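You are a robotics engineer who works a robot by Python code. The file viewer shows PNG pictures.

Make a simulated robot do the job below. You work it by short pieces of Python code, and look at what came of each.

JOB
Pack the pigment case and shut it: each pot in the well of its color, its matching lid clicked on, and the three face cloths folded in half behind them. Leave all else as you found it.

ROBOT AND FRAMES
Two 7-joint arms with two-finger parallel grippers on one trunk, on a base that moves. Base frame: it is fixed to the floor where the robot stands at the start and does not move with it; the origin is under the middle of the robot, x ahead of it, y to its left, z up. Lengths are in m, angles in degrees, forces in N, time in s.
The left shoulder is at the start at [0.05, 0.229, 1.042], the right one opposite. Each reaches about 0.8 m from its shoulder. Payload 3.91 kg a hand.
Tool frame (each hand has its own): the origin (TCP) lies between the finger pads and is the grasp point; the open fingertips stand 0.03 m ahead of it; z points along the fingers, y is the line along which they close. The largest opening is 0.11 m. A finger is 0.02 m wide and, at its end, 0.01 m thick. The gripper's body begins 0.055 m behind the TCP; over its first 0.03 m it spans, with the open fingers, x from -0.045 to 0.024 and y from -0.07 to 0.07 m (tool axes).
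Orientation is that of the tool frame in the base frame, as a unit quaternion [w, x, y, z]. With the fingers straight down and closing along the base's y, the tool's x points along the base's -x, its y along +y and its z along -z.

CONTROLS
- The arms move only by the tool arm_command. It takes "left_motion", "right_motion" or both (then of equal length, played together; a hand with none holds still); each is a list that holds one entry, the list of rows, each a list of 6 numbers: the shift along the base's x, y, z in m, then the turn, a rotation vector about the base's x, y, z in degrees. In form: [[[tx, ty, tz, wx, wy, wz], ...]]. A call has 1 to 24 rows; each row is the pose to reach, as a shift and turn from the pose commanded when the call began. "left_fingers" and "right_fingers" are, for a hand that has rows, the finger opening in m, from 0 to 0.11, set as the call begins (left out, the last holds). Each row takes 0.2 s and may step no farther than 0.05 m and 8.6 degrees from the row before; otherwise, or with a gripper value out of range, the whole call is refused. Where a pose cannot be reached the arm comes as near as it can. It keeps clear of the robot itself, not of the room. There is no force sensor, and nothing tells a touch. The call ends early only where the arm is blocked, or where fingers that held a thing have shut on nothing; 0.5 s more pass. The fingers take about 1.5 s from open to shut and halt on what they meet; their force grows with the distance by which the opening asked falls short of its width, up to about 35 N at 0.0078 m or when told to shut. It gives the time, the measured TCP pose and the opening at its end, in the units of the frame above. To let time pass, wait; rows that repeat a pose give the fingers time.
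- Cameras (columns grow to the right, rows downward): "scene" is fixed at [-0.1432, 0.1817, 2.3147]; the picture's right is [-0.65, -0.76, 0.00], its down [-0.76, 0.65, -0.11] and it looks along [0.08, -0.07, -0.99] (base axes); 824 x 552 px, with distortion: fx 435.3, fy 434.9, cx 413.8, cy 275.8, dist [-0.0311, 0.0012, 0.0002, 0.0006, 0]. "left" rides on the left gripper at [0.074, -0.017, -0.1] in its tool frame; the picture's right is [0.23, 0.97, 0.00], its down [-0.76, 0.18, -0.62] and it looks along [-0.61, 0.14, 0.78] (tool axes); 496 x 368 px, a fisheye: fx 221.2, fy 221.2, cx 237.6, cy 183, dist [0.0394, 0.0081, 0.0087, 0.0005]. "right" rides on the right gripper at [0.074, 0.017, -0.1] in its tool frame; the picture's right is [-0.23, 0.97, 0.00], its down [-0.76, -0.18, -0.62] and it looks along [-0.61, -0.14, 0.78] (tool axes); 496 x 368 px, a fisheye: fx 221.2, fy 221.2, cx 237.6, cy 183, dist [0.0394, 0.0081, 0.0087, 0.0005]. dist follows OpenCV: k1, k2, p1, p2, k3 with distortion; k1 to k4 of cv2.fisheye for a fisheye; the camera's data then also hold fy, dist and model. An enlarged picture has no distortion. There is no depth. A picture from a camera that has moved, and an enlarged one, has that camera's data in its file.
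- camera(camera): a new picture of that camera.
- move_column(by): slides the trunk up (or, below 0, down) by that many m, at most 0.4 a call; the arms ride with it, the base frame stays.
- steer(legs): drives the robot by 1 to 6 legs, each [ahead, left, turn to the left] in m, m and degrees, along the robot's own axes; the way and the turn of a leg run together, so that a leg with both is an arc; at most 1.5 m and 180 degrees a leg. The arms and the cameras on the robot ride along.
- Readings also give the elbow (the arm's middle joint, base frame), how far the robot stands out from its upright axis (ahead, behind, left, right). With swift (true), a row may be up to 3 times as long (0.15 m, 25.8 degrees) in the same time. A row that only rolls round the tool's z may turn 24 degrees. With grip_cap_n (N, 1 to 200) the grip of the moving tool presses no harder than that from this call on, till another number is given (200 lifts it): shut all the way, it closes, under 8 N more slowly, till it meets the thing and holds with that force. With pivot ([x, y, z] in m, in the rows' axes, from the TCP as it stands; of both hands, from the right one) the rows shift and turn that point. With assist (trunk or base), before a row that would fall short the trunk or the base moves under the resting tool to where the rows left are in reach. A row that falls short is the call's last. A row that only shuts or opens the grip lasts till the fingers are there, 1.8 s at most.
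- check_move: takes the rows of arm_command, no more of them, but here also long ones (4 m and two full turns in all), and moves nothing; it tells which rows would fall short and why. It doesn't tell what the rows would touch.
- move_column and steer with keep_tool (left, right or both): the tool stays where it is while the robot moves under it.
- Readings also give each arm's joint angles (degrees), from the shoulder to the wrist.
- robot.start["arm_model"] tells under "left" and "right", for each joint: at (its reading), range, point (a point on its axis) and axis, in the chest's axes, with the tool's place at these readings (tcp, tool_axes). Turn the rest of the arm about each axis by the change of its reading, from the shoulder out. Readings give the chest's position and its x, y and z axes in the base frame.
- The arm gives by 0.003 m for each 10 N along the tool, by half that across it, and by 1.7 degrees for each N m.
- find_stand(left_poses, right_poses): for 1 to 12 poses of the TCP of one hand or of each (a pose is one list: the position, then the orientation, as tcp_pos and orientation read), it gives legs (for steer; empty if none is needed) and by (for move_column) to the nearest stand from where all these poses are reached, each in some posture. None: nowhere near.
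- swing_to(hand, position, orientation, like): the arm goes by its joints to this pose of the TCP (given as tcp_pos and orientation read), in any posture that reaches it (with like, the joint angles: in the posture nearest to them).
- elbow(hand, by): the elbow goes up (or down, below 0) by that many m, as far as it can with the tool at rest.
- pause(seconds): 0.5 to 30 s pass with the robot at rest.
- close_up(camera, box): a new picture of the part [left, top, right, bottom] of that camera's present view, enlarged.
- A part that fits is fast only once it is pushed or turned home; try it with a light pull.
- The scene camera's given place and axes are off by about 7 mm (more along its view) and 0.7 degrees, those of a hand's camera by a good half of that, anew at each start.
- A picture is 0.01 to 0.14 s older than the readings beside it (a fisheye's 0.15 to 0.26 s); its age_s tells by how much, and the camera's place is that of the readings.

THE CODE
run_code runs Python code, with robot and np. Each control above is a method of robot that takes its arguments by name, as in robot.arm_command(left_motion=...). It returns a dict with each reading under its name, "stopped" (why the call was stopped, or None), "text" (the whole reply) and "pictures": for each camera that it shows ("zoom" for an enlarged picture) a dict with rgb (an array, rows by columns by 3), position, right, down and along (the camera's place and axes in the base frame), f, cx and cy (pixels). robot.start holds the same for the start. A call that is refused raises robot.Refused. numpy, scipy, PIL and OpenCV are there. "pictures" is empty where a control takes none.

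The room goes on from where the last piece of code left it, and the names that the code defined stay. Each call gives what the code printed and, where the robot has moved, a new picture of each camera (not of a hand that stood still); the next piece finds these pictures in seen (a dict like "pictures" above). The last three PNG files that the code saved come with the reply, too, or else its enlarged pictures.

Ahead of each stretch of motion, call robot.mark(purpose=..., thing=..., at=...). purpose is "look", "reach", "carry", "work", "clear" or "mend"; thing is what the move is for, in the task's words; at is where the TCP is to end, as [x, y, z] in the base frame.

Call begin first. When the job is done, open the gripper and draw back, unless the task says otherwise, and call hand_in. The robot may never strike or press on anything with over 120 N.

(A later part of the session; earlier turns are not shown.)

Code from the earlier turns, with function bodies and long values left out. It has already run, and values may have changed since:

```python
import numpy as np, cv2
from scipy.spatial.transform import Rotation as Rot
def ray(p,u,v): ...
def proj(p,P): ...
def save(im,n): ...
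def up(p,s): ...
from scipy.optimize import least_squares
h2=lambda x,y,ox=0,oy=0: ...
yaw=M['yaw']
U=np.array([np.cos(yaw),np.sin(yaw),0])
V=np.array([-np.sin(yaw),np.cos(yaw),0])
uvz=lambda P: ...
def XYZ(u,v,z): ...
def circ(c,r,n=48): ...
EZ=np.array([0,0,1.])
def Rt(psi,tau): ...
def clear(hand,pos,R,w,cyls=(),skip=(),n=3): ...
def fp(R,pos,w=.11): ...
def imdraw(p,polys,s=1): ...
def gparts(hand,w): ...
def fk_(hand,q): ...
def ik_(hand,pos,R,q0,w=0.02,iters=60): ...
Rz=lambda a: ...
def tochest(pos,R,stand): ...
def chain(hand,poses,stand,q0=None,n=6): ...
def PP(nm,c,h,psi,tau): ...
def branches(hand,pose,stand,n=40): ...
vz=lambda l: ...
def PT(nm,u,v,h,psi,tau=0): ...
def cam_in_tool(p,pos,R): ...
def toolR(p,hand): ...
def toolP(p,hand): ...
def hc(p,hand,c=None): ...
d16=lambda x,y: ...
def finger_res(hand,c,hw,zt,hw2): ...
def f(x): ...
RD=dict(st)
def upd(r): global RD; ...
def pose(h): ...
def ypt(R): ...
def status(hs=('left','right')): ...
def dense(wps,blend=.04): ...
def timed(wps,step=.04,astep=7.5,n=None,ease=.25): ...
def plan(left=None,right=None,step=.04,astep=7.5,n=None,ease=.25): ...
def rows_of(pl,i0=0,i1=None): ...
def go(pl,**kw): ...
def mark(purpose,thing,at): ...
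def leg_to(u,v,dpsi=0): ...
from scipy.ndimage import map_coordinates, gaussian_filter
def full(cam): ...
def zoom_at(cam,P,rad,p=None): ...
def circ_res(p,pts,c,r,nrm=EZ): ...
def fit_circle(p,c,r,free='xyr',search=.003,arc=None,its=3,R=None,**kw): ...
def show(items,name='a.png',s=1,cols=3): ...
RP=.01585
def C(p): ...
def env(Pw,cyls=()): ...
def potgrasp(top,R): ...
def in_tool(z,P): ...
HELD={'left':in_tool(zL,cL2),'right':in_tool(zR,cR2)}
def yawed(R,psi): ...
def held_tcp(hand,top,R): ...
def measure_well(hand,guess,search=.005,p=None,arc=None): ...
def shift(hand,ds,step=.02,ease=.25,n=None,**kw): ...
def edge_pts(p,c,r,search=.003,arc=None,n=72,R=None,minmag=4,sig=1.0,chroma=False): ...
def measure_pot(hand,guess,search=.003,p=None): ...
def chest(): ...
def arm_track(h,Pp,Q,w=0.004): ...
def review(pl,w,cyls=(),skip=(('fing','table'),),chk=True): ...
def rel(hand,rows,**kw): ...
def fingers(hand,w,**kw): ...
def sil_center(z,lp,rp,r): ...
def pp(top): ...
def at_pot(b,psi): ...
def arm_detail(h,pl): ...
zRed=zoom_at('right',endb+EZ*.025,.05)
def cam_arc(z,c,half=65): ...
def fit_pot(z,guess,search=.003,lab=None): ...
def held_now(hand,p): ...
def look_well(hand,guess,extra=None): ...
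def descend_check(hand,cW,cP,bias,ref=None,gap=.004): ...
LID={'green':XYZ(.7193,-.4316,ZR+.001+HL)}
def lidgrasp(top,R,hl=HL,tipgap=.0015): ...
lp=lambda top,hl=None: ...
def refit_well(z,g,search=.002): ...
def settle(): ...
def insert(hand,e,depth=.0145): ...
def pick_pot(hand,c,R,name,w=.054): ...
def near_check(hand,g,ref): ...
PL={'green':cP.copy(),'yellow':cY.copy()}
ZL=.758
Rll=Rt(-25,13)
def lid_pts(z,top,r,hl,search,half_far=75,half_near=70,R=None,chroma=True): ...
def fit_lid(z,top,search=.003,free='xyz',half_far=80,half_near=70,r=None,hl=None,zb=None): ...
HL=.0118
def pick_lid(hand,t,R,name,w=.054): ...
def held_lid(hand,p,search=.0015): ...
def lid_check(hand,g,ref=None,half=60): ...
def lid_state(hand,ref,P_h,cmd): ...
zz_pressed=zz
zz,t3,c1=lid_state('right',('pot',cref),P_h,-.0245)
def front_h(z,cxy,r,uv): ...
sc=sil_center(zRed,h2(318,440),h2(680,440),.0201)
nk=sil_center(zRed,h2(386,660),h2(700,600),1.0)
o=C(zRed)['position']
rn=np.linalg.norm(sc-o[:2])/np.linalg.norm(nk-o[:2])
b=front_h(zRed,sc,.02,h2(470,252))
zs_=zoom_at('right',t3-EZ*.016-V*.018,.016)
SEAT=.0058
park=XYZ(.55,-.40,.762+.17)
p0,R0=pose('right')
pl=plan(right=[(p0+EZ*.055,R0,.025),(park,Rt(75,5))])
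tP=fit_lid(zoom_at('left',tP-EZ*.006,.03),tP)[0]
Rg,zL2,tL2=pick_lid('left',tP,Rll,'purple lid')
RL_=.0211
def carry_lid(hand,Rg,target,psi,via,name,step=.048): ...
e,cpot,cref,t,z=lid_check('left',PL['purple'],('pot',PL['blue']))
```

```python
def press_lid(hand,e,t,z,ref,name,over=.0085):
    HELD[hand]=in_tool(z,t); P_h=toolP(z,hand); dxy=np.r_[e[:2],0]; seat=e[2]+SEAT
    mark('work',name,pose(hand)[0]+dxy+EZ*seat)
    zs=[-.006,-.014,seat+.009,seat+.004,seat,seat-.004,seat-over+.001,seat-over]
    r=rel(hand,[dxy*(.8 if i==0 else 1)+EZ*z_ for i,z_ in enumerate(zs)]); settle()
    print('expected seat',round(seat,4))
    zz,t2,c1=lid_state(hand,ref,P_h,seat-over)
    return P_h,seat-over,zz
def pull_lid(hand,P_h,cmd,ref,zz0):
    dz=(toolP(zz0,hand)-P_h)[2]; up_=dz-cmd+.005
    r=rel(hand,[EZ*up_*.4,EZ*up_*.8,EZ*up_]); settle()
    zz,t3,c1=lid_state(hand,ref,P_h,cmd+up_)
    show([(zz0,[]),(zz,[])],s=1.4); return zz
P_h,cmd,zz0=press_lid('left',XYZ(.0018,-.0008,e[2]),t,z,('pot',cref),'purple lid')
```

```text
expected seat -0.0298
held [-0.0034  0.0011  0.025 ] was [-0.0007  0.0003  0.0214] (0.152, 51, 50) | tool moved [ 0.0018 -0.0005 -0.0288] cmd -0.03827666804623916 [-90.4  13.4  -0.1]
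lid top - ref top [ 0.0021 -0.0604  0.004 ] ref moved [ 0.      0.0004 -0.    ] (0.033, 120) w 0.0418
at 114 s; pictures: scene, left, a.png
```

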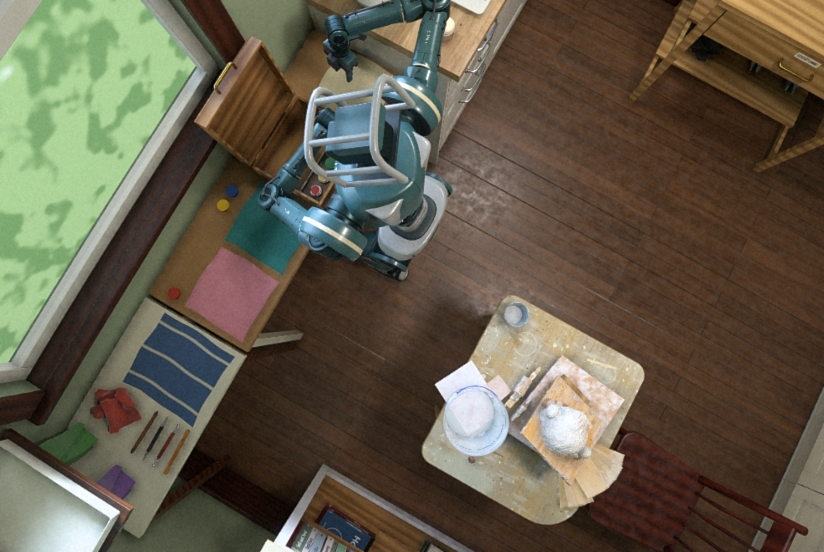

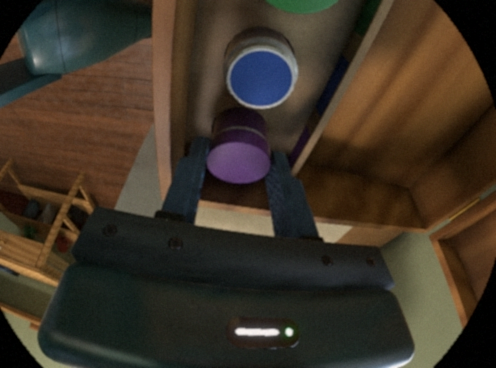

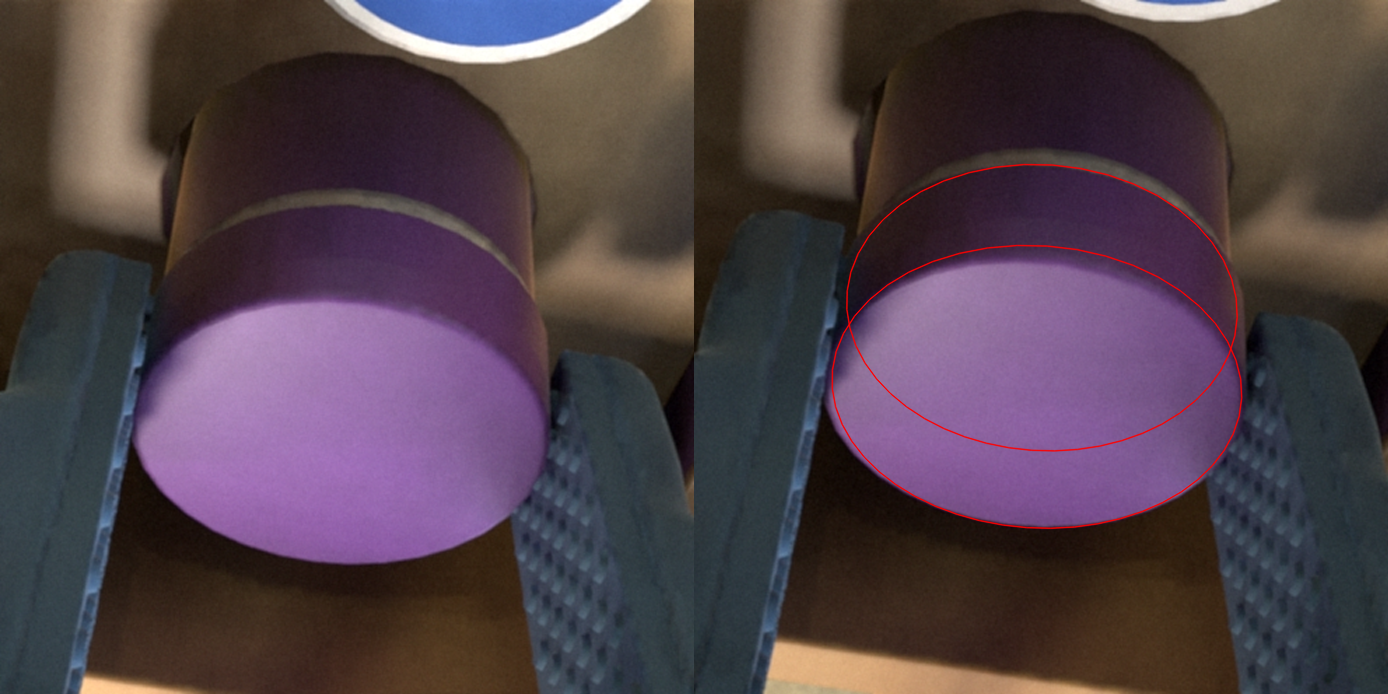

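```python
def fit_lid_tilt(z,top,tilt0=(0,0)):
    x=np.r_[top,tilt0]
    for s_,ch in ((.0015,True),(.0008,True),(.0006,False),(.0005,False)):
        R=Rot.from_rotvec(U*x[3]+V*x[4]).as_matrix(); a=cam_arc(z,x[:3],0)[0]
        far=edge_pts(z,x[:3],RL_,s_,arc=(a+180-85,a+180+85),n=80,minmag=1.2,chroma=ch,R=R)
        near=edge_pts(z,x[:3]-R[:,2]*HL,RL_,s_,arc=(a-55,a+55),n=60,minmag=1.2,chroma=ch,R=R)
        def f(x):
            n=Rot.from_rotvec(U*x[3]+V*x[4]).as_matrix()[:,2]
            return np.r_[circ_res(z,far,x[:3],RL_,n),circ_res(z,near,x[:3]-n*HL,RL_,n)]*1e3
        s=least_squares(f,x,loss='cauchy',f_scale=.12,x_scale=[.001]*3+[.02]*2); x=s.x
    R=Rot.from_rotvec(U*x[3]+V*x[4]).as_matrix()
    c=lambda P:(circ(np.zeros(3),RL_)@R.T+P,(255,0,0))
    return x[:3],np.degrees(x[3:]),round(float(np.median(np.abs(s.fun))),3),[c(x[:3]),c(x[:3]-R[:,2]*HL)]
t_,tl,q,pol=fit_lid_tilt(zz0,held_now('left',zz0),(0.04,0)); print(in_tool(zz0,t_),uvz(t_-cpot),tl,q)
t2_,tl2,q,pol2=fit_lid_tilt(zz_pressed,held_now('right',zz_pressed)); print(in_tool(zz_pressed,t2_),tl2,q)
t3_,tl3,q,pol3=fit_lid_tilt(z,t); print('before',in_tool(z,t3_),tl3,q)
show([(zz0,pol),(zz_pressed,pol2)],s=1.5)
```

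```text
[-0.0016  0.0003  0.0214] [-0.0001 -0.0005  0.007 ] [ 3.3361 -0.0278] 0.037
[-0.0015 -0.0001  0.0209] [-0.6555  0.3179] 0.041
before [-0.001   0.0002  0.022 ] [-0.4948 -0.6582] 0.064
at 114 s; pictures: a.png
```

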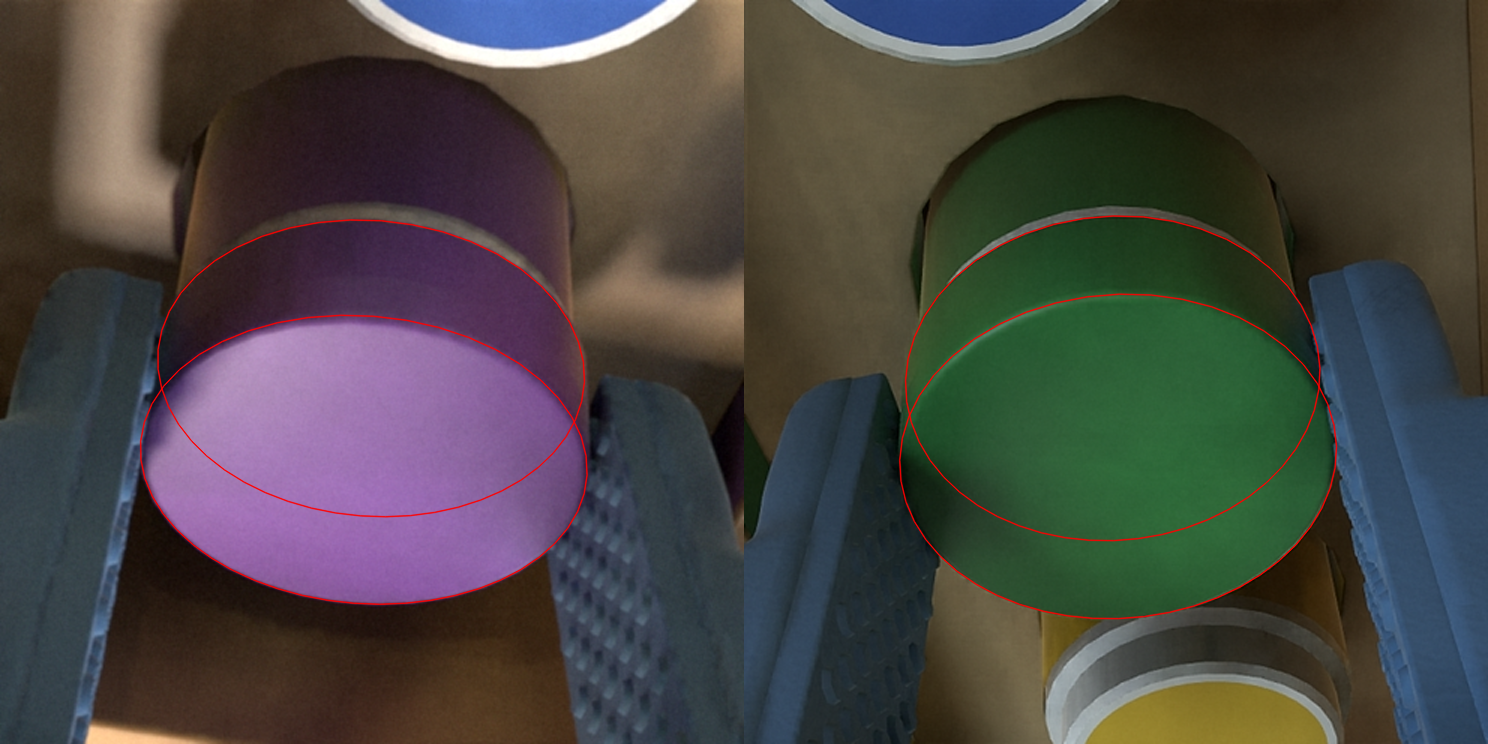

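```python
r=rel('left',[-EZ*.002,-EZ*.004]); settle(); cmd-=.004
def lid_state(hand,ref,P_h,cmd):
    p=full(hand); g=held_now(hand,p); zz=zoom_at(hand,g-EZ*.012,.036,p)
    t,tl,q,pol=fit_lid_tilt(zz,g)
    kind,c0=ref
    if kind=='pot': zr,c1,q2=measure_pot(hand,c0,.003,p)
    else:
        zr=zoom_at(hand,c0-EZ*.005,.035,p); c1,_,_,q2=fit_lid(zr,c0)
    print('held',in_tool(zz,t),'was',HELD[hand],'tilt',tl,q,'| tool moved',uvz(toolP(p,hand)-P_h),'cmd',round(cmd,4),ypt(toolR(p,hand)))
    print('lid top - ref top',uvz(t-c1),'ref moved',uvz(c1-c0),q2,'w',RD[hand+'_width'])
    show([(zz,[]),(zz,pol)],s=1.4); return zz,t,c1
zz0,t2,c1=lid_state('left',('pot',cref),P_h,cmd)
```

```text
held [-0.0013  0.0003  0.0208] was [-0.0007  0.0003  0.0214] tilt [1.1412 0.1512] 0.037 | tool moved [ 0.0019  0.0002 -0.03  ] cmd -0.0423 [-90.4  13.2   0.1]
lid top - ref top [ 0.0014 -0.0567  0.0066] ref moved [ 0.0002  0.0004 -0.0001] (0.028, 120) w 0.0418
at 115 s; pictures: scene, a.png
```

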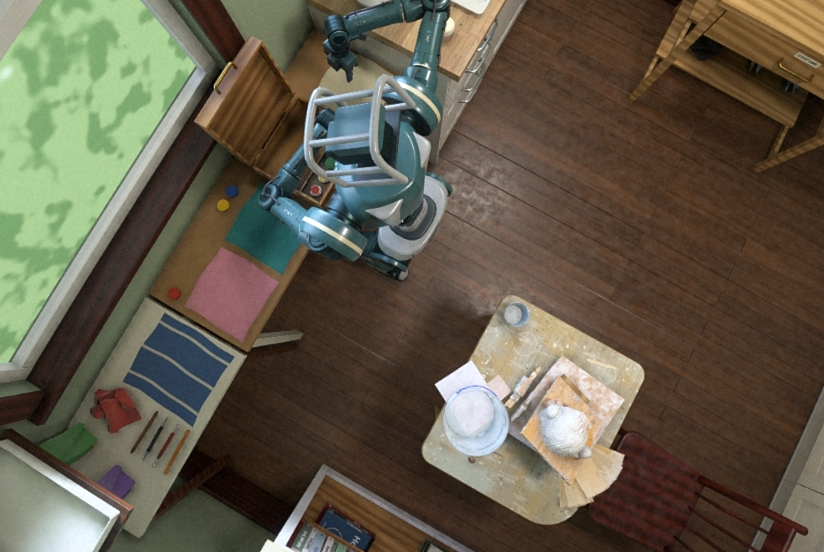

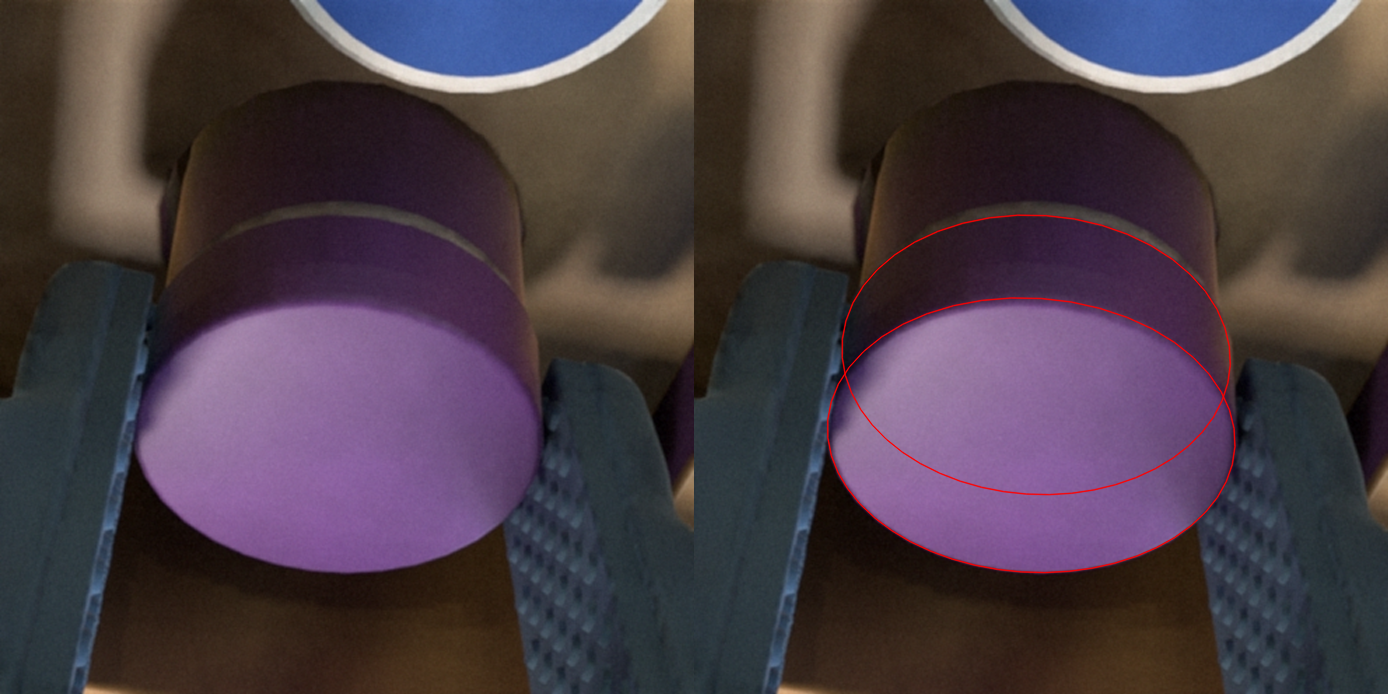

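```python
def pull_lid(hand,P_h,cmd,ref,zz0):
    dz=(toolP(zz0,hand)-P_h)[2]; up_=dz-cmd+.005
    r=rel(hand,[EZ*up_*.4,EZ*up_*.8,EZ*up_]); settle()
    zz,t3,c1=lid_state(hand,ref,P_h,cmd+up_)
    show([(zz0,[]),(zz,[])],s=1.5); return zz
zz=pull_lid('left',P_h,cmd,('pot',cref),zz0)
```

```text
held [-0.0013  0.0003  0.0207] was [-0.0007  0.0003  0.0214] tilt [1.8621 0.5256] 0.039 | tool moved [ 0.0021 -0.001  -0.0253] cmd -0.025 [-90.2  12.6  -0.2]
lid top - ref top [ 0.0017 -0.0576  0.0113] ref moved [ 0.      0.0003 -0.0001] (0.03, 120) w 0.0418
at 116 s; pictures: scene, left, a.png
```

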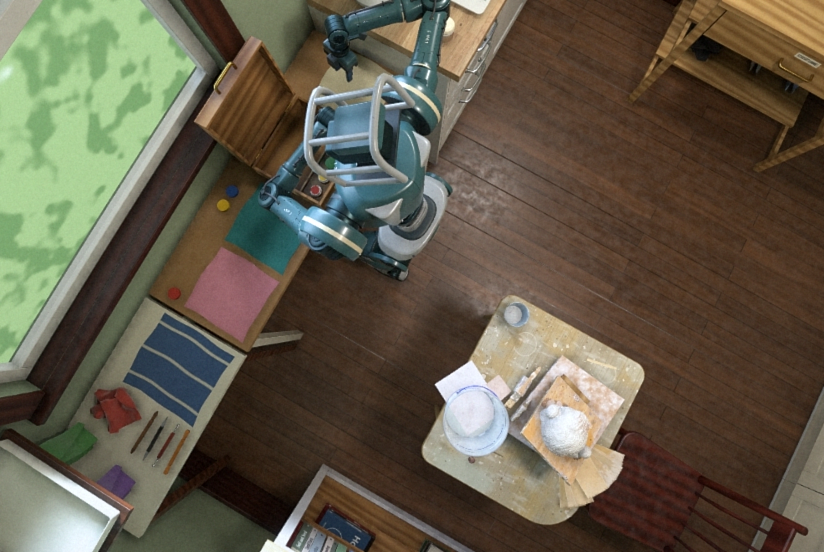

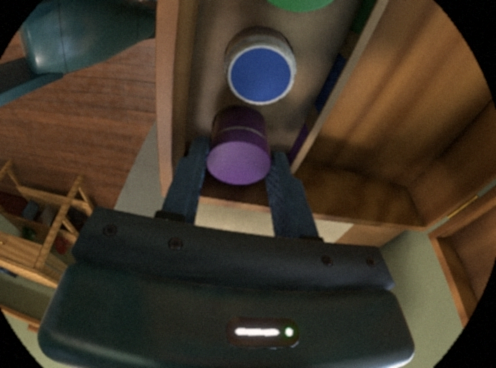

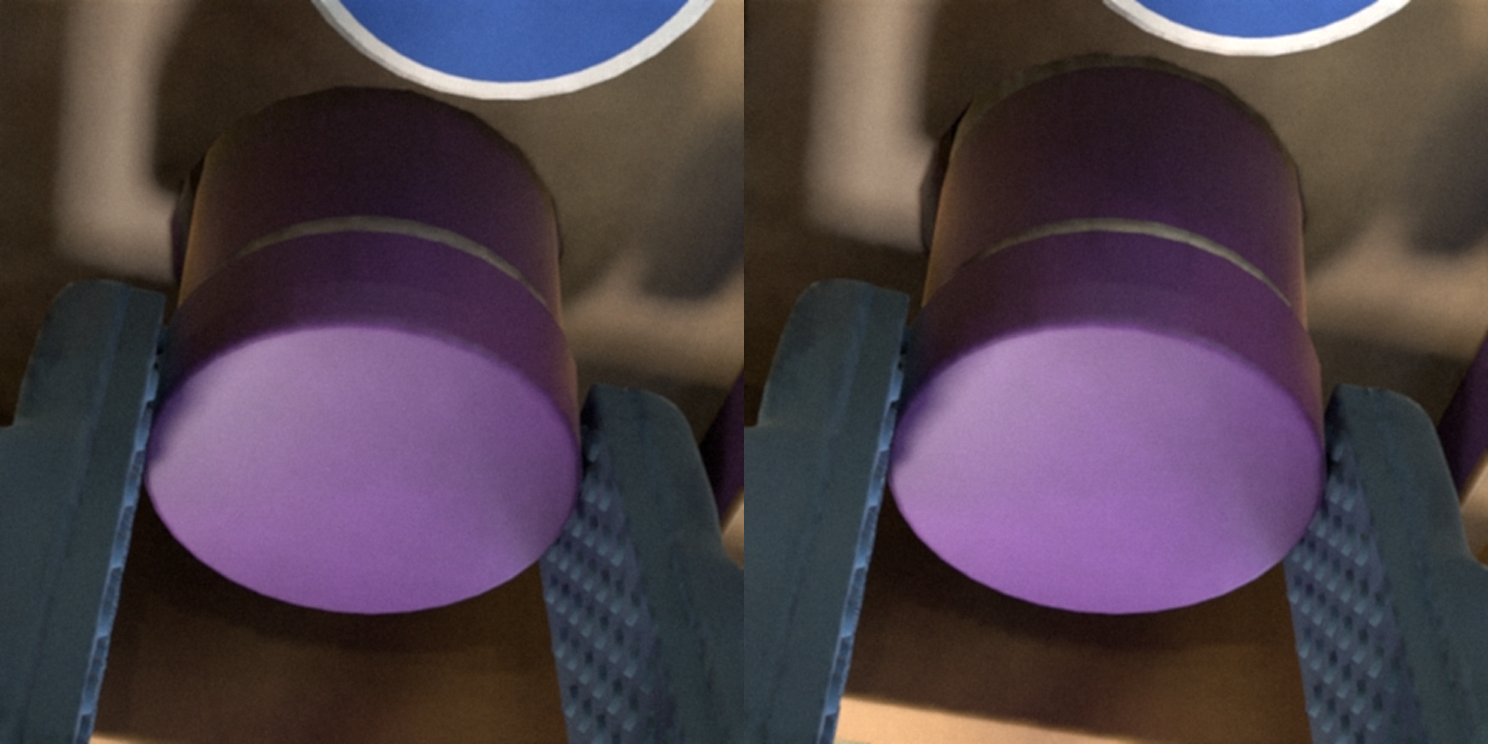

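```python
def label_gap(z,hand,g=None):
    t,tl,q,pol=fit_lid_tilt(z,held_now(hand,z) if g is None else g); n=Rot.from_rotvec(np.radians(U*tl[0]+V*tl[1])).as_matrix()[:,2]
    a=np.radians(cam_arc(z,t,0)[0])+yaw; ss=np.linspace(.012,.020,161); im=gaussian_filter(z['rgb'].astype(float),(1,1,0)); out=[]
    R=Rot.from_rotvec(np.radians(U*tl[0]+V*tl[1])).as_matrix()
    for da in np.radians([-30,-20,-10,0,10,20,30]):
        P=t+.0201*(R@[np.cos(a+da),np.sin(a+da),0])-np.outer(ss,n); uv=proj(C(z),P)
        col=np.stack([map_coordinates(im[...,k],[uv[:,1],uv[:,0]],order=1) for k in range(3)],1).min(1)
        k=col.argmax(); gk=np.diff(col); j=k+gk[k:].argmin() if k<len(gk) else 0; out.append(ss[j])
    return np.round(np.array(out)*1e3,2),tl
print('green',label_gap(zz_pressed,'right')); print('purple pressed',label_gap(zz0,'left')); print('purple lifted',label_gap(zz,'left'))
```

```text
green (array([14.6 , 14.9 , 14.95, 14.8 , 14.9 , 14.95, 14.75]), array([-0.6555,  0.3179]))
purple pressed (array([15.05, 15.1 , 15.15, 15.1 , 14.95, 15.  , 14.7 ]), array([1.1412, 0.1512]))
purple lifted (array([14.65, 14.7 , 14.9 , 14.7 , 14.7 , 15.  , 14.35]), array([1.8621, 0.5256]))
at 116 s; pictures: none, as the robot has not moved
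```

```python
def finish_lid(hand,name,nxt=None):
    r=rel(hand,[-EZ*.003,-EZ*.005])
    mark('clear',name,pose(hand)[0]+EZ*.055)
    r=fingers(hand,.048)
def goto_lid(hand,top,R,via,name):
    pre=lidgrasp(top,R,HL)-R[:,2]*.045; p0,R0=pose(hand)
    pl=plan(**{hand:[(p0+EZ*.055,R0,.02)]+[(XYZ(u,v,ZL+.14),Rt(a,14),.1) for u,v,a in via]+[(pre-R[:,2]*.03-U*.03,R,.05),(pre,R)]},step=.048,astep=8.3)
    review(pl,.048,chk=False); cl_=[clear(hand,p,R_,.048,n=1)[0] for p,R_ in zip(pl[hand][1],pl[hand][2].as_matrix())][3:]
    print(min(cl_)); assert min(cl_)[0]>.012
    mark('reach',name,pre); r=go(pl); settle(); status((hand,))
    z=zoom_at(hand,top-EZ*.006,.032); t,_,_,q=fit_lid(z,top,.004); print(uvz(t),uvz(t-top),q); show([(z,lp(t))],s=1.2); return t
finish_lid('left','purple lid')
OFF=np.array([-.005,.006,.002])
LID['blue']=XYZ(.738,.1381,ZL+HL); LID['yellow']=XYZ(.7385,.199,ZL+HL)
Rll=Rt(-40,15); tB=goto_lid('left',LID['blue'],Rll,[(.56,0.0,-65)],'blue lid')
```

```text
left 16 rows; hand [((0.0078, 'fing', 'front'), 0), ((0.0099, 'fing', 'front'), 1)] | arm (0.041, 'sill', 45, np.float64(0.0), [0.44, 0.35, 1.05]) min joint margin 20 max err 0.0 q end [ 64  47 -74  87  73 -70  -2]
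(0.0158, 'body', 'sill')
left uvh [0.7234 0.1508 0.078 ] yaw/tilt/roll [-40.   14.8  -0.3] w 0.048 q [ 55  44 -60  86  67 -77  -4] elbow [0.43 0.34 1.02]
t 121.6 base [0.1991, -0.0201, 19.7] chest [0.2015, -0.021, 1.1423]
[0.7381 0.1391 0.7688] [ 0.0001  0.001  -0.001 ] (0.046, 60, 59)
at 122 s; pictures: scene, left, a.png
```

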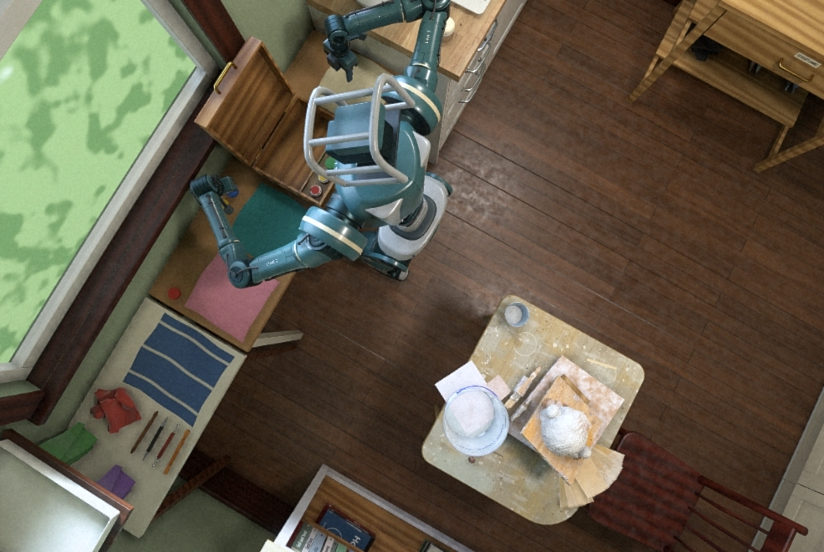

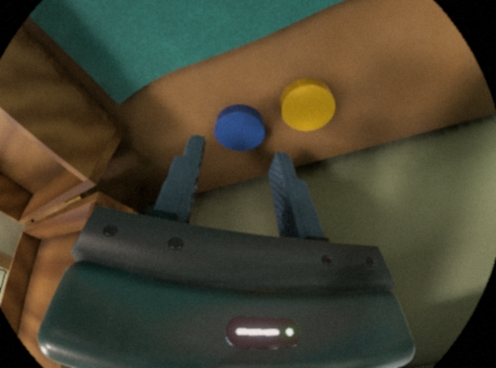

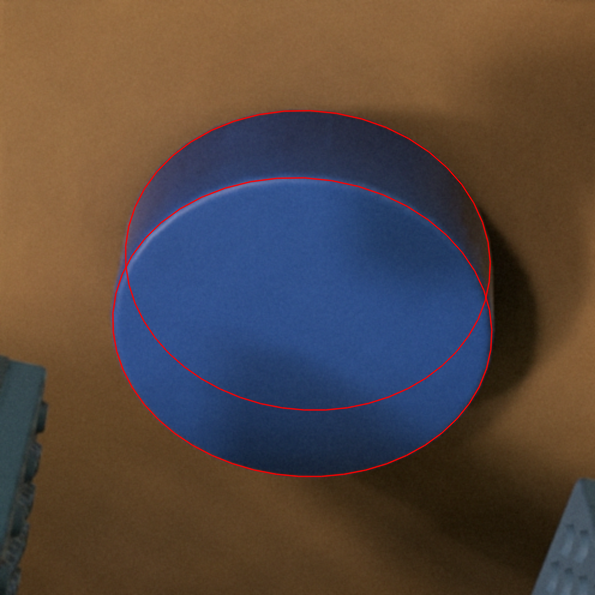

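```python
def carry_lid(hand,Rg,target,psi,via,name,step=.046):
    Rw=yawed(Rg,psi); p0=pose(hand)[0]
    hov=held_tcp(hand,target+EZ*(.022+HL),Rw)
    wps=[(p0+EZ*.045-U*.025,Rg,.03)]+[(XYZ(u,v,hov[2]+.042),yawed(Rg,a),.08) for u,v,a in via]+[(hov+EZ*.038,Rw,.04),(hov,Rw)]
    pl=plan(**{hand:wps},step=step,astep=8.3); review(pl,.042,chk=False)
    c=[clear(hand,p,R_,.042,skip=[('fing','table')],n=1)[0] for p,R_ in zip(pl[hand][1],pl[hand][2].as_matrix())]
    tr=np.array([uvz(p+R@HELD[hand])-[0,0,.758+HL] for p,R in zip(pl[hand][1],pl[hand][2].as_matrix())])
    near=tr[(tr[:,1]<.07)&(tr[:,1]>.005)]; print('lid height over the case wall',near[:,2].round(3))
    assert (near[:,2]>.085).all() and min(c)[0]>.008
    mark('carry',name,hov)
    r=go(pl,**{hand+'_fingers':0},grip_cap_n=200); settle(); status((hand,))
Rg,zL2,tL2=pick_lid('left',tB,Rll,'blue lid',w=.052)
assert .040<RD['left_width']<.044
PL['blue']=cref.copy()
carry_lid('left',Rg,PL['blue'],-90,[(.61,.09,-60)],'blue lid')
e,cpot,cref,t,z=lid_check('left',PL['blue'],('lid',PL['blue']+V*.0568+EZ*SEAT))
```

```text
width 0.042 held [-0.0012  0.0005  0.0225] [-0.0009 -0.0002 -0.0004] (0.064, 60, 59)
left 15 rows; hand [((0.0108, 'fing', 'front'), 14), ((0.0139, 'fing', 'front'), 13)] | arm (0.029, 'sill', 42, np.float64(0.0), [0.43, 0.33, 1.0]) min joint margin 20 max err 0.0 q end [ 64   9 -88 115  62 -84  14]
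lid height over the case wall [0.103 0.109]
left uvh [ 0.4572 -0.1782  0.1033] yaw/tilt/roll [-89.8  15.    0.2] w 0.0416 q [ 57   8 -82 115  57 -91  11] elbow [0.49 0.16 0.98]
t 127.6 base [0.1991, -0.0201, 19.7] chest [0.2015, -0.021, 1.1429]
held [-0.0012  0.0003  0.0225] [-0.0012  0.0005  0.0225] (0.05, 59, 36)
ref moved [-0.0002  0.0021  0.0015] (0.066, 60, 31)
pot arc vs ref [ 0.0004 -0.0019  0.    ] (0.025, 72)
pot top - lid top [ 0.0007  0.0014 -0.033 ]
at 128 s; pictures: scene, left, a.png
```

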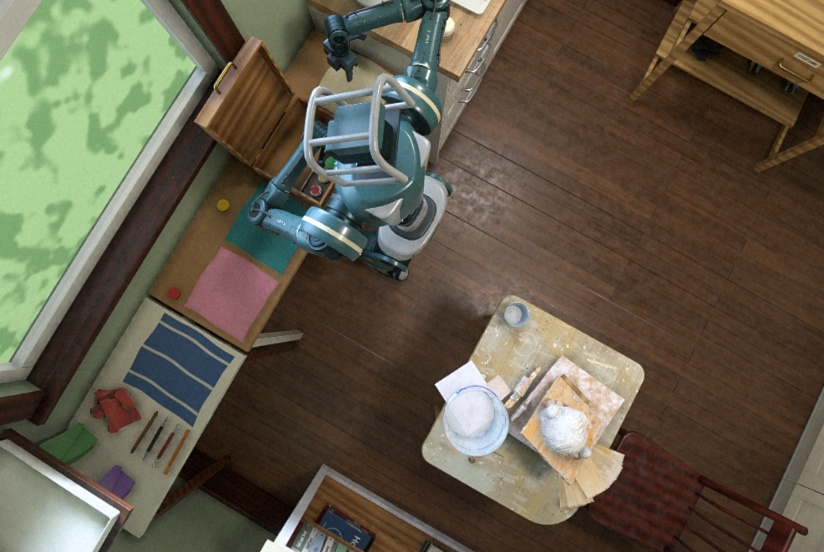

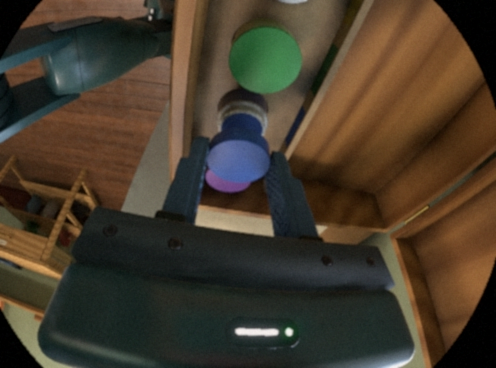

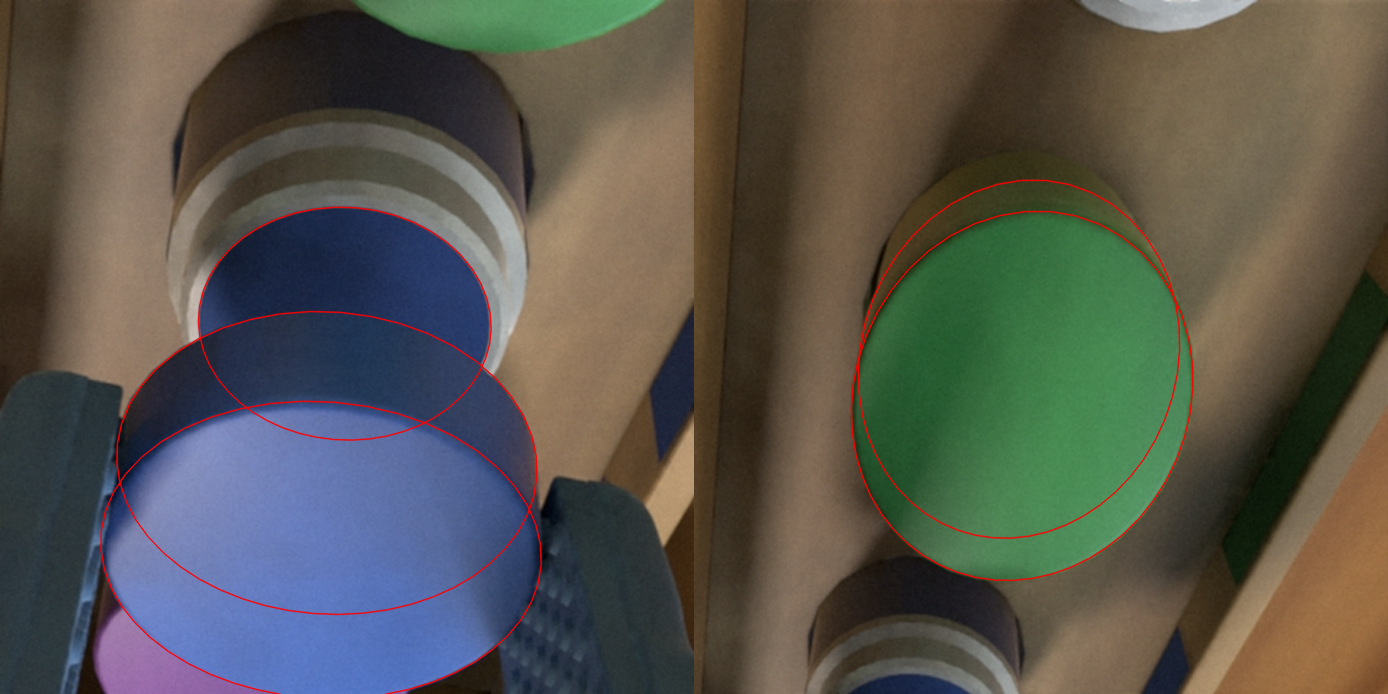

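```python
p=full('left')
def pot_arc3(hand,g,p,half=88):
    zt=zoom_at(hand,g+EZ*.002,.026,p); c=np.array(g)
    for s_ in (.001,.0006):
        pts=edge_pts(zt,c,RP,s_,arc=cam_arc(zt,c,half),n=120,minmag=2)
        s=least_squares(lambda x:circ_res(zt,pts,x,RP)*1e3,c,loss='cauchy',f_scale=.06,x_scale=.001); c=s.x
    return c,(round(float(np.median(np.abs(s.fun))),3),len(pts))
c3,q=pot_arc3('left',cpot,p); print(uvz(c3),uvz(cpot),uvz(PL['blue']),q, 'e',uvz(c3-t))
zr=zoom_at('left',cref,.03,p); cc,_,_,q=fit_circle(zr,cref,RL_-.0002,free='xyz',search=.001); print(uvz(cc),uvz(cref),q)
```

```text
[ 0.4577 -0.1852  0.8053] [ 0.4576 -0.1848  0.8059] [ 0.4574 -0.185   0.8043] (0.018, 120) e [ 0.0008  0.001  -0.0335]
[ 0.4571 -0.1259  0.8125] [ 0.4572 -0.1261  0.8117] (0.063, 72)
at 128 s; pictures: 337_zoom.png, 338_zoom.png
```

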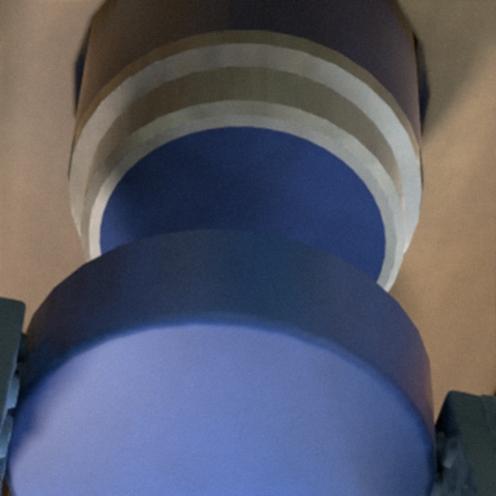

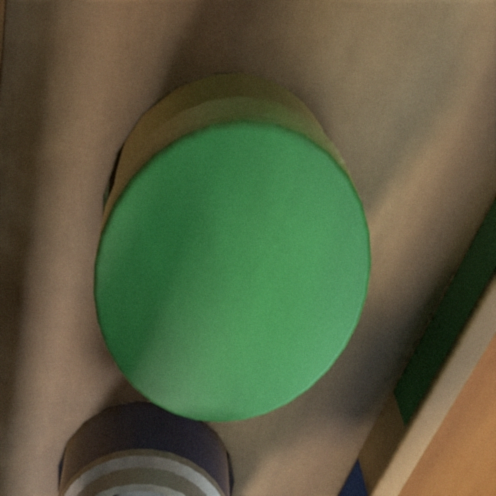

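```python
P_h,cmd,zz0=press_lid('left',XYZ(.0008,.0012,-.0335),t,z,('lid',cref),'blue lid',over=.0125)
print(label_gap(zz0,'left'))
```

```text
expected seat -0.0277
held [-0.0019  0.0003  0.0224] was [-0.0012  0.0003  0.0225] tilt [1.409  0.2819] 0.043 | tool moved [ 0.0008  0.002  -0.0281] cmd -0.0402 [-90.   15.7   0.3]
lid top - ref top [ 0.0003 -0.0593 -0.0001] ref moved [ 0.0002  0.0003 -0.0004] (0.062, 60, 21) w 0.0416
(array([15.5 , 15.4 , 15.4 , 15.5 , 15.25, 15.25, 15.1 ]), array([1.409 , 0.2819]))
at 130 s; pictures: scene, left, a.png
```

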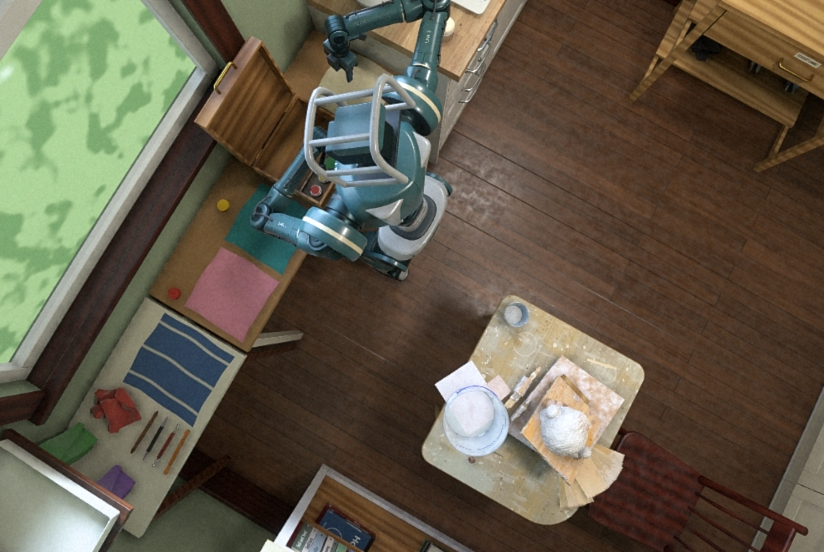

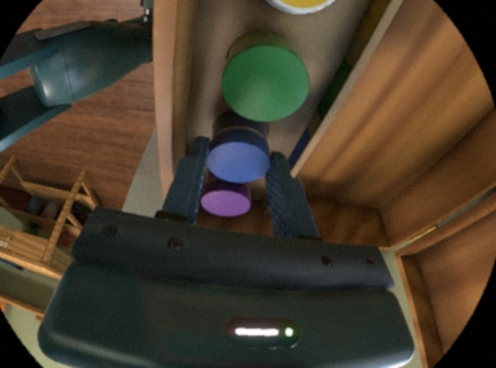

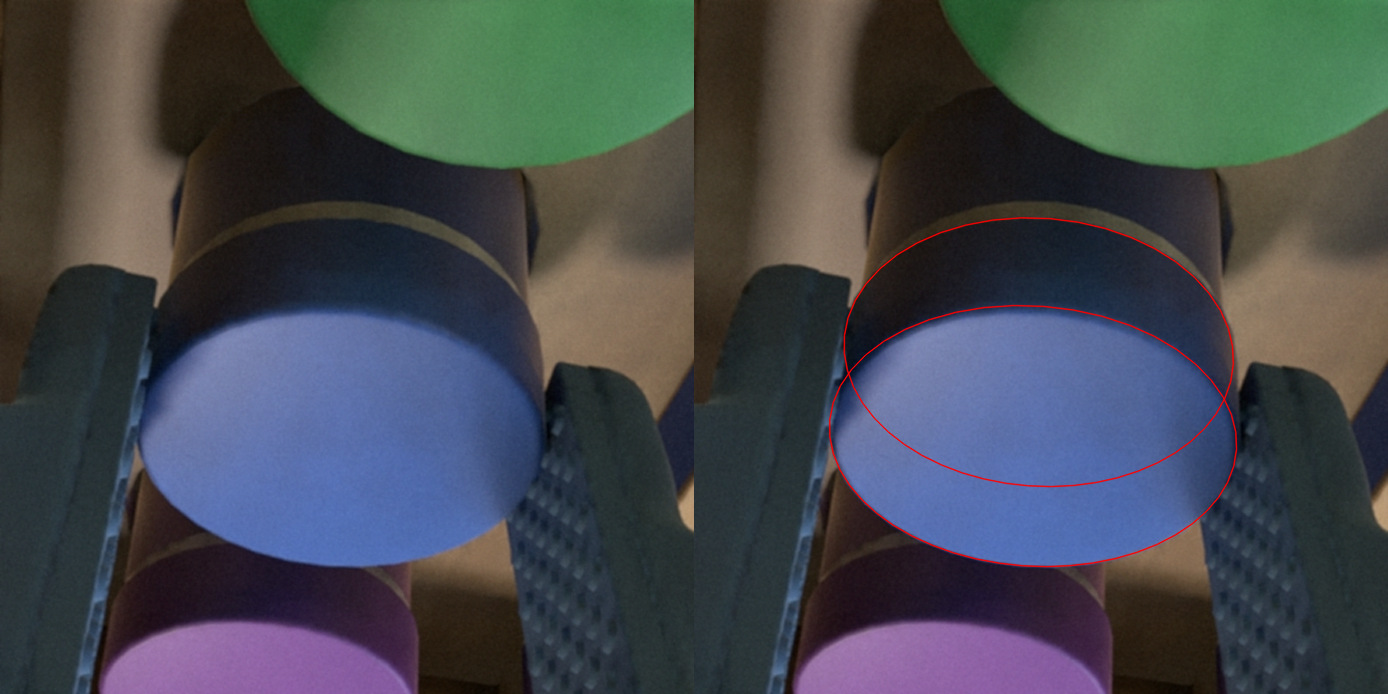

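```python
zz=pull_lid('left',P_h,cmd,('lid',cref),zz0); print(label_gap(zz,'left'))
```

```text
held [-0.0019  0.0003  0.0224] was [-0.0012  0.0003  0.0225] tilt [2.1893 0.5551] 0.05 | tool moved [ 0.001   0.0013 -0.023 ] cmd -0.0231 [-89.8  14.9   0.1]
lid top - ref top [ 0.0006 -0.0598  0.0046] ref moved [ 0.0002  0.0002 -0.0002] (0.053, 60, 17) w 0.0416
(array([14.95, 14.85, 14.8 , 15.  , 15.15, 14.7 , 14.85]), array([2.1893, 0.5551]))
at 131 s; pictures: scene, left, a.png
```

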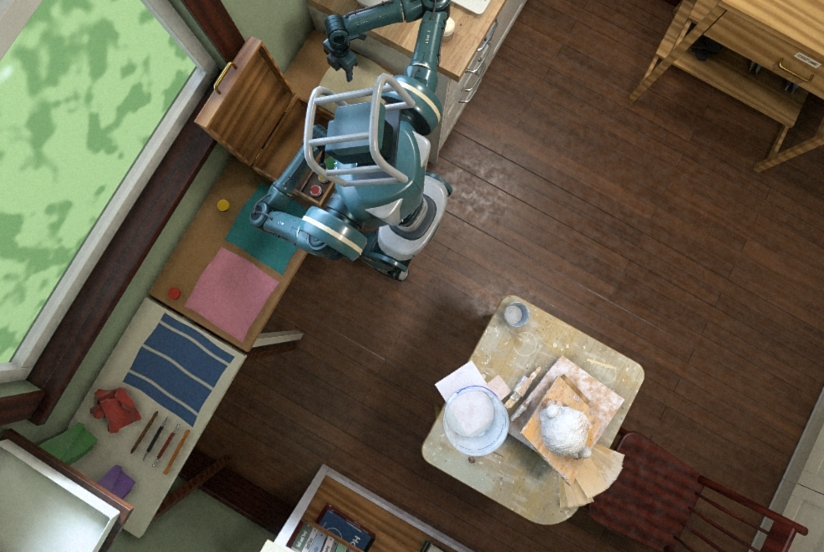

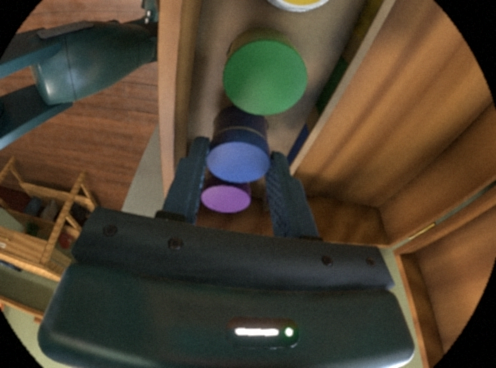

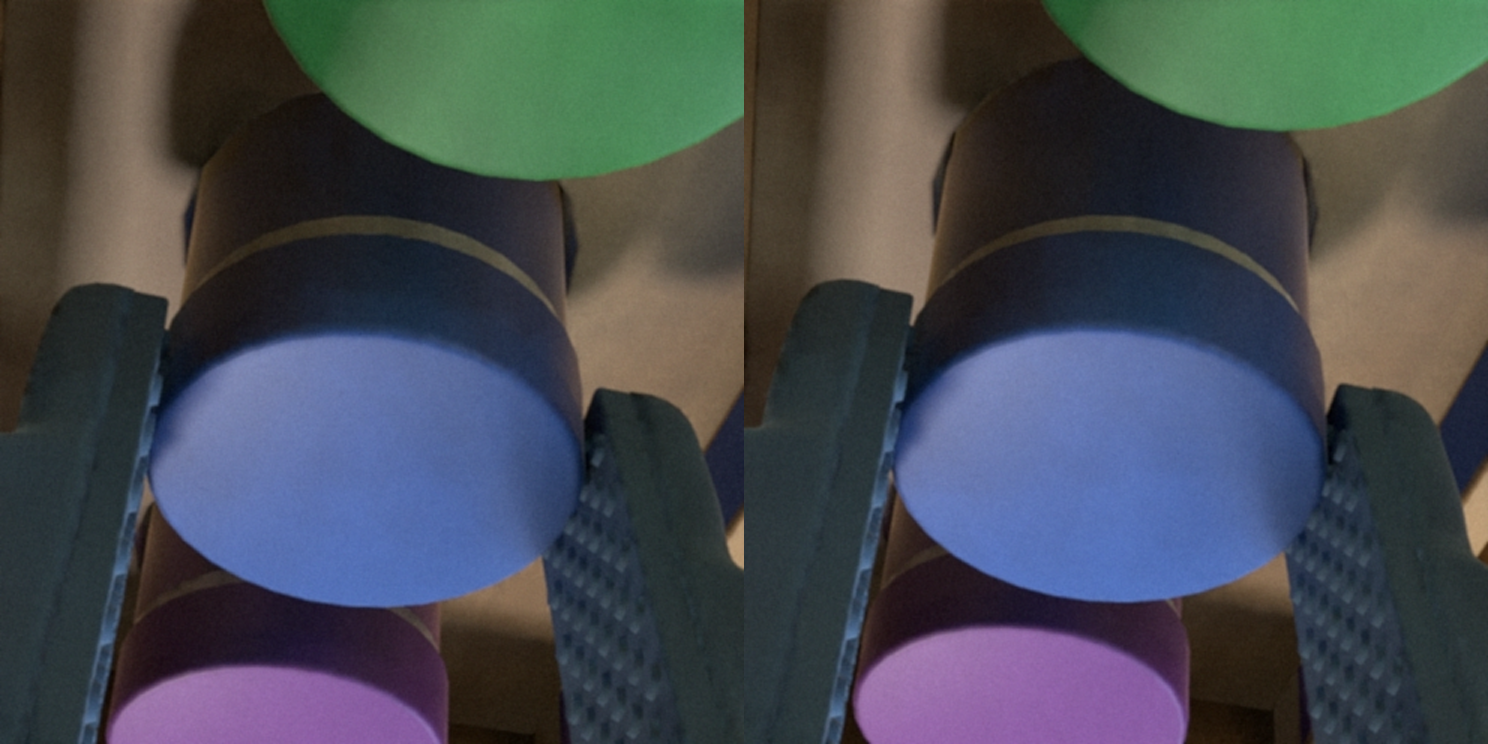

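```python
finish_lid('left','blue lid')
Rll=Rt(-28,13); tY=goto_lid('left',LID['yellow']-EZ*.001,Rll,[(.56,0.03,-60)],'yellow lid')
assert np.linalg.norm(tY-LID['yellow'])<.005
Rg,zL2,tL2=pick_lid('left',tY,Rll,'yellow lid',w=.052)
assert .040<RD['left_width']<.044
```

```text
left 15 rows; hand [((0.0077, 'fing', 'front'), 0), ((0.0078, 'fing', 'front'), 1)] | arm (0.041, 'sill', 43, np.float64(0.0), [0.42, 0.37, 1.05]) min joint margin 18 max err 0.0 q end [ 62  51 -71  85  72 -72   4]
(0.0162, 'body', 'sill')
left uvh [0.7235 0.2069 0.0775] yaw/tilt/roll [-28.6  13.1   0. ] w 0.0475 q [ 54  49 -59  85  67 -77   1] elbow [0.42 0.36 1.02]
t 137.1 base [0.1991, -0.0201, 19.7] chest [0.2014, -0.0211, 1.1426]
[0.7376 0.1998 0.769 ] [-0.0009  0.0008  0.0002] (0.038, 60, 60)
width 0.0422 held [-0.0004  0.0004  0.0229] [-0.0011  0.0002 -0.0006] (0.046, 60, 60)
at 140 s; pictures: scene, left, a.png
```

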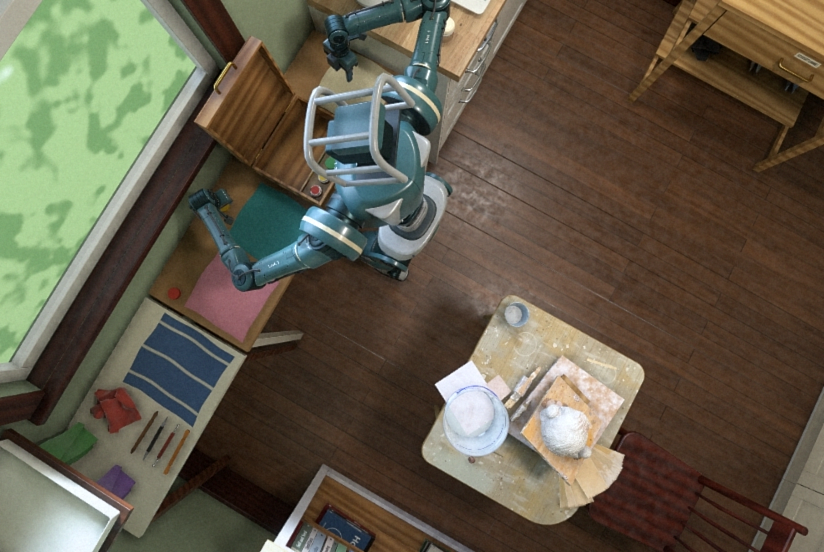

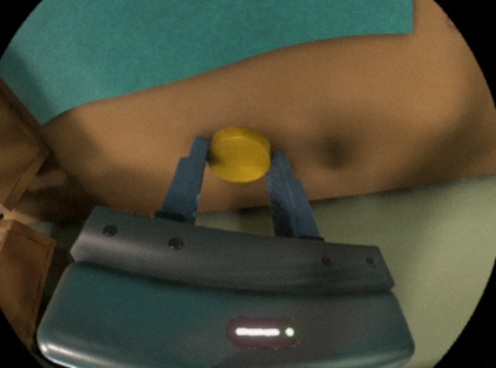

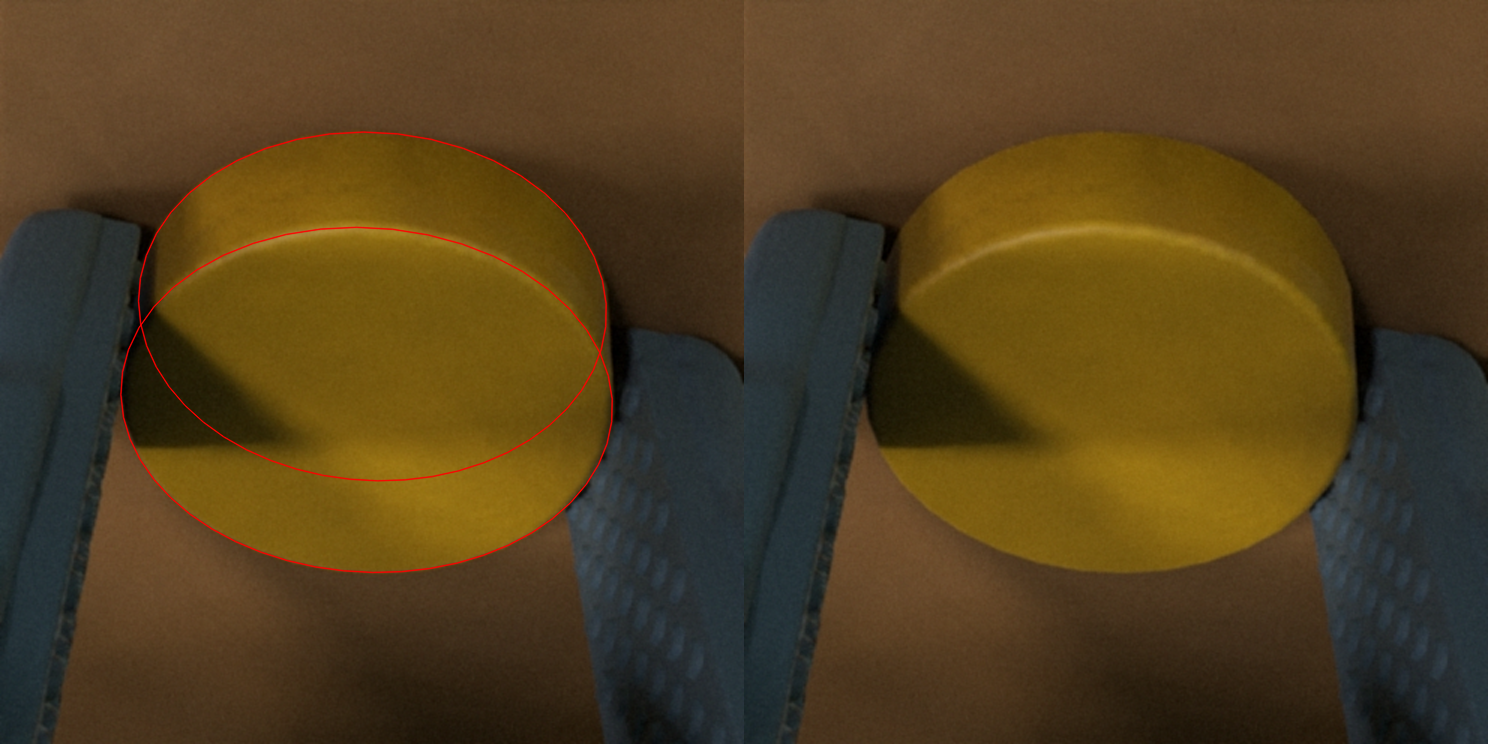

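```python
PL['yellow']=XYZ(.4575,-.0712,.8055); PL['red']=PL['yellow']+V*.0568
carry_lid('left',Rg,PL['yellow'],-90,[(.59,.13,-58)],'yellow lid')
e,cpot,cref,t,z=lid_check('left',PL['yellow'],('pot',PL['red']))
c3,q=pot_arc3('left',cpot,full('left')); print('own disc: e',uvz(c3-t),q)
```

```text
left 14 rows; hand [((0.0117, 'fing', 'front'), 13), ((0.0159, 'fing', 'front'), 12)] | arm (0.03, 'sill', 42, np.float64(0.0), [0.42, 0.35, 1.01]) min joint margin 11 max err 0.0 q end [ 60  30 -83 130  63 -87   7]
lid height over the case wall [0.11 0.11]
left uvh [ 0.4575 -0.0664  0.1057] yaw/tilt/roll [-89.9  12.6  -0.4] w 0.0418 q [ 54  28 -78 130  61 -92   5] elbow [0.46 0.27 0.98]
t 143.5 base [0.1991, -0.0201, 19.7] chest [0.2014, -0.0211, 1.1427]
held [-0.0006  0.0002  0.0233] [-0.0004  0.0004  0.0229] (0.049, 60, 56)
ref moved [-0.0004 -0.0005 -0.0007] (0.025, 120)
pot arc vs ref [ 0.0008 -0.001   0.    ] (0.017, 72)
pot top - lid top [ 0.0011  0.0008 -0.0351]
own disc: e [ 0.001   0.0011 -0.0345] (0.017, 120)
at 144 s; pictures: scene, left, a.png
```

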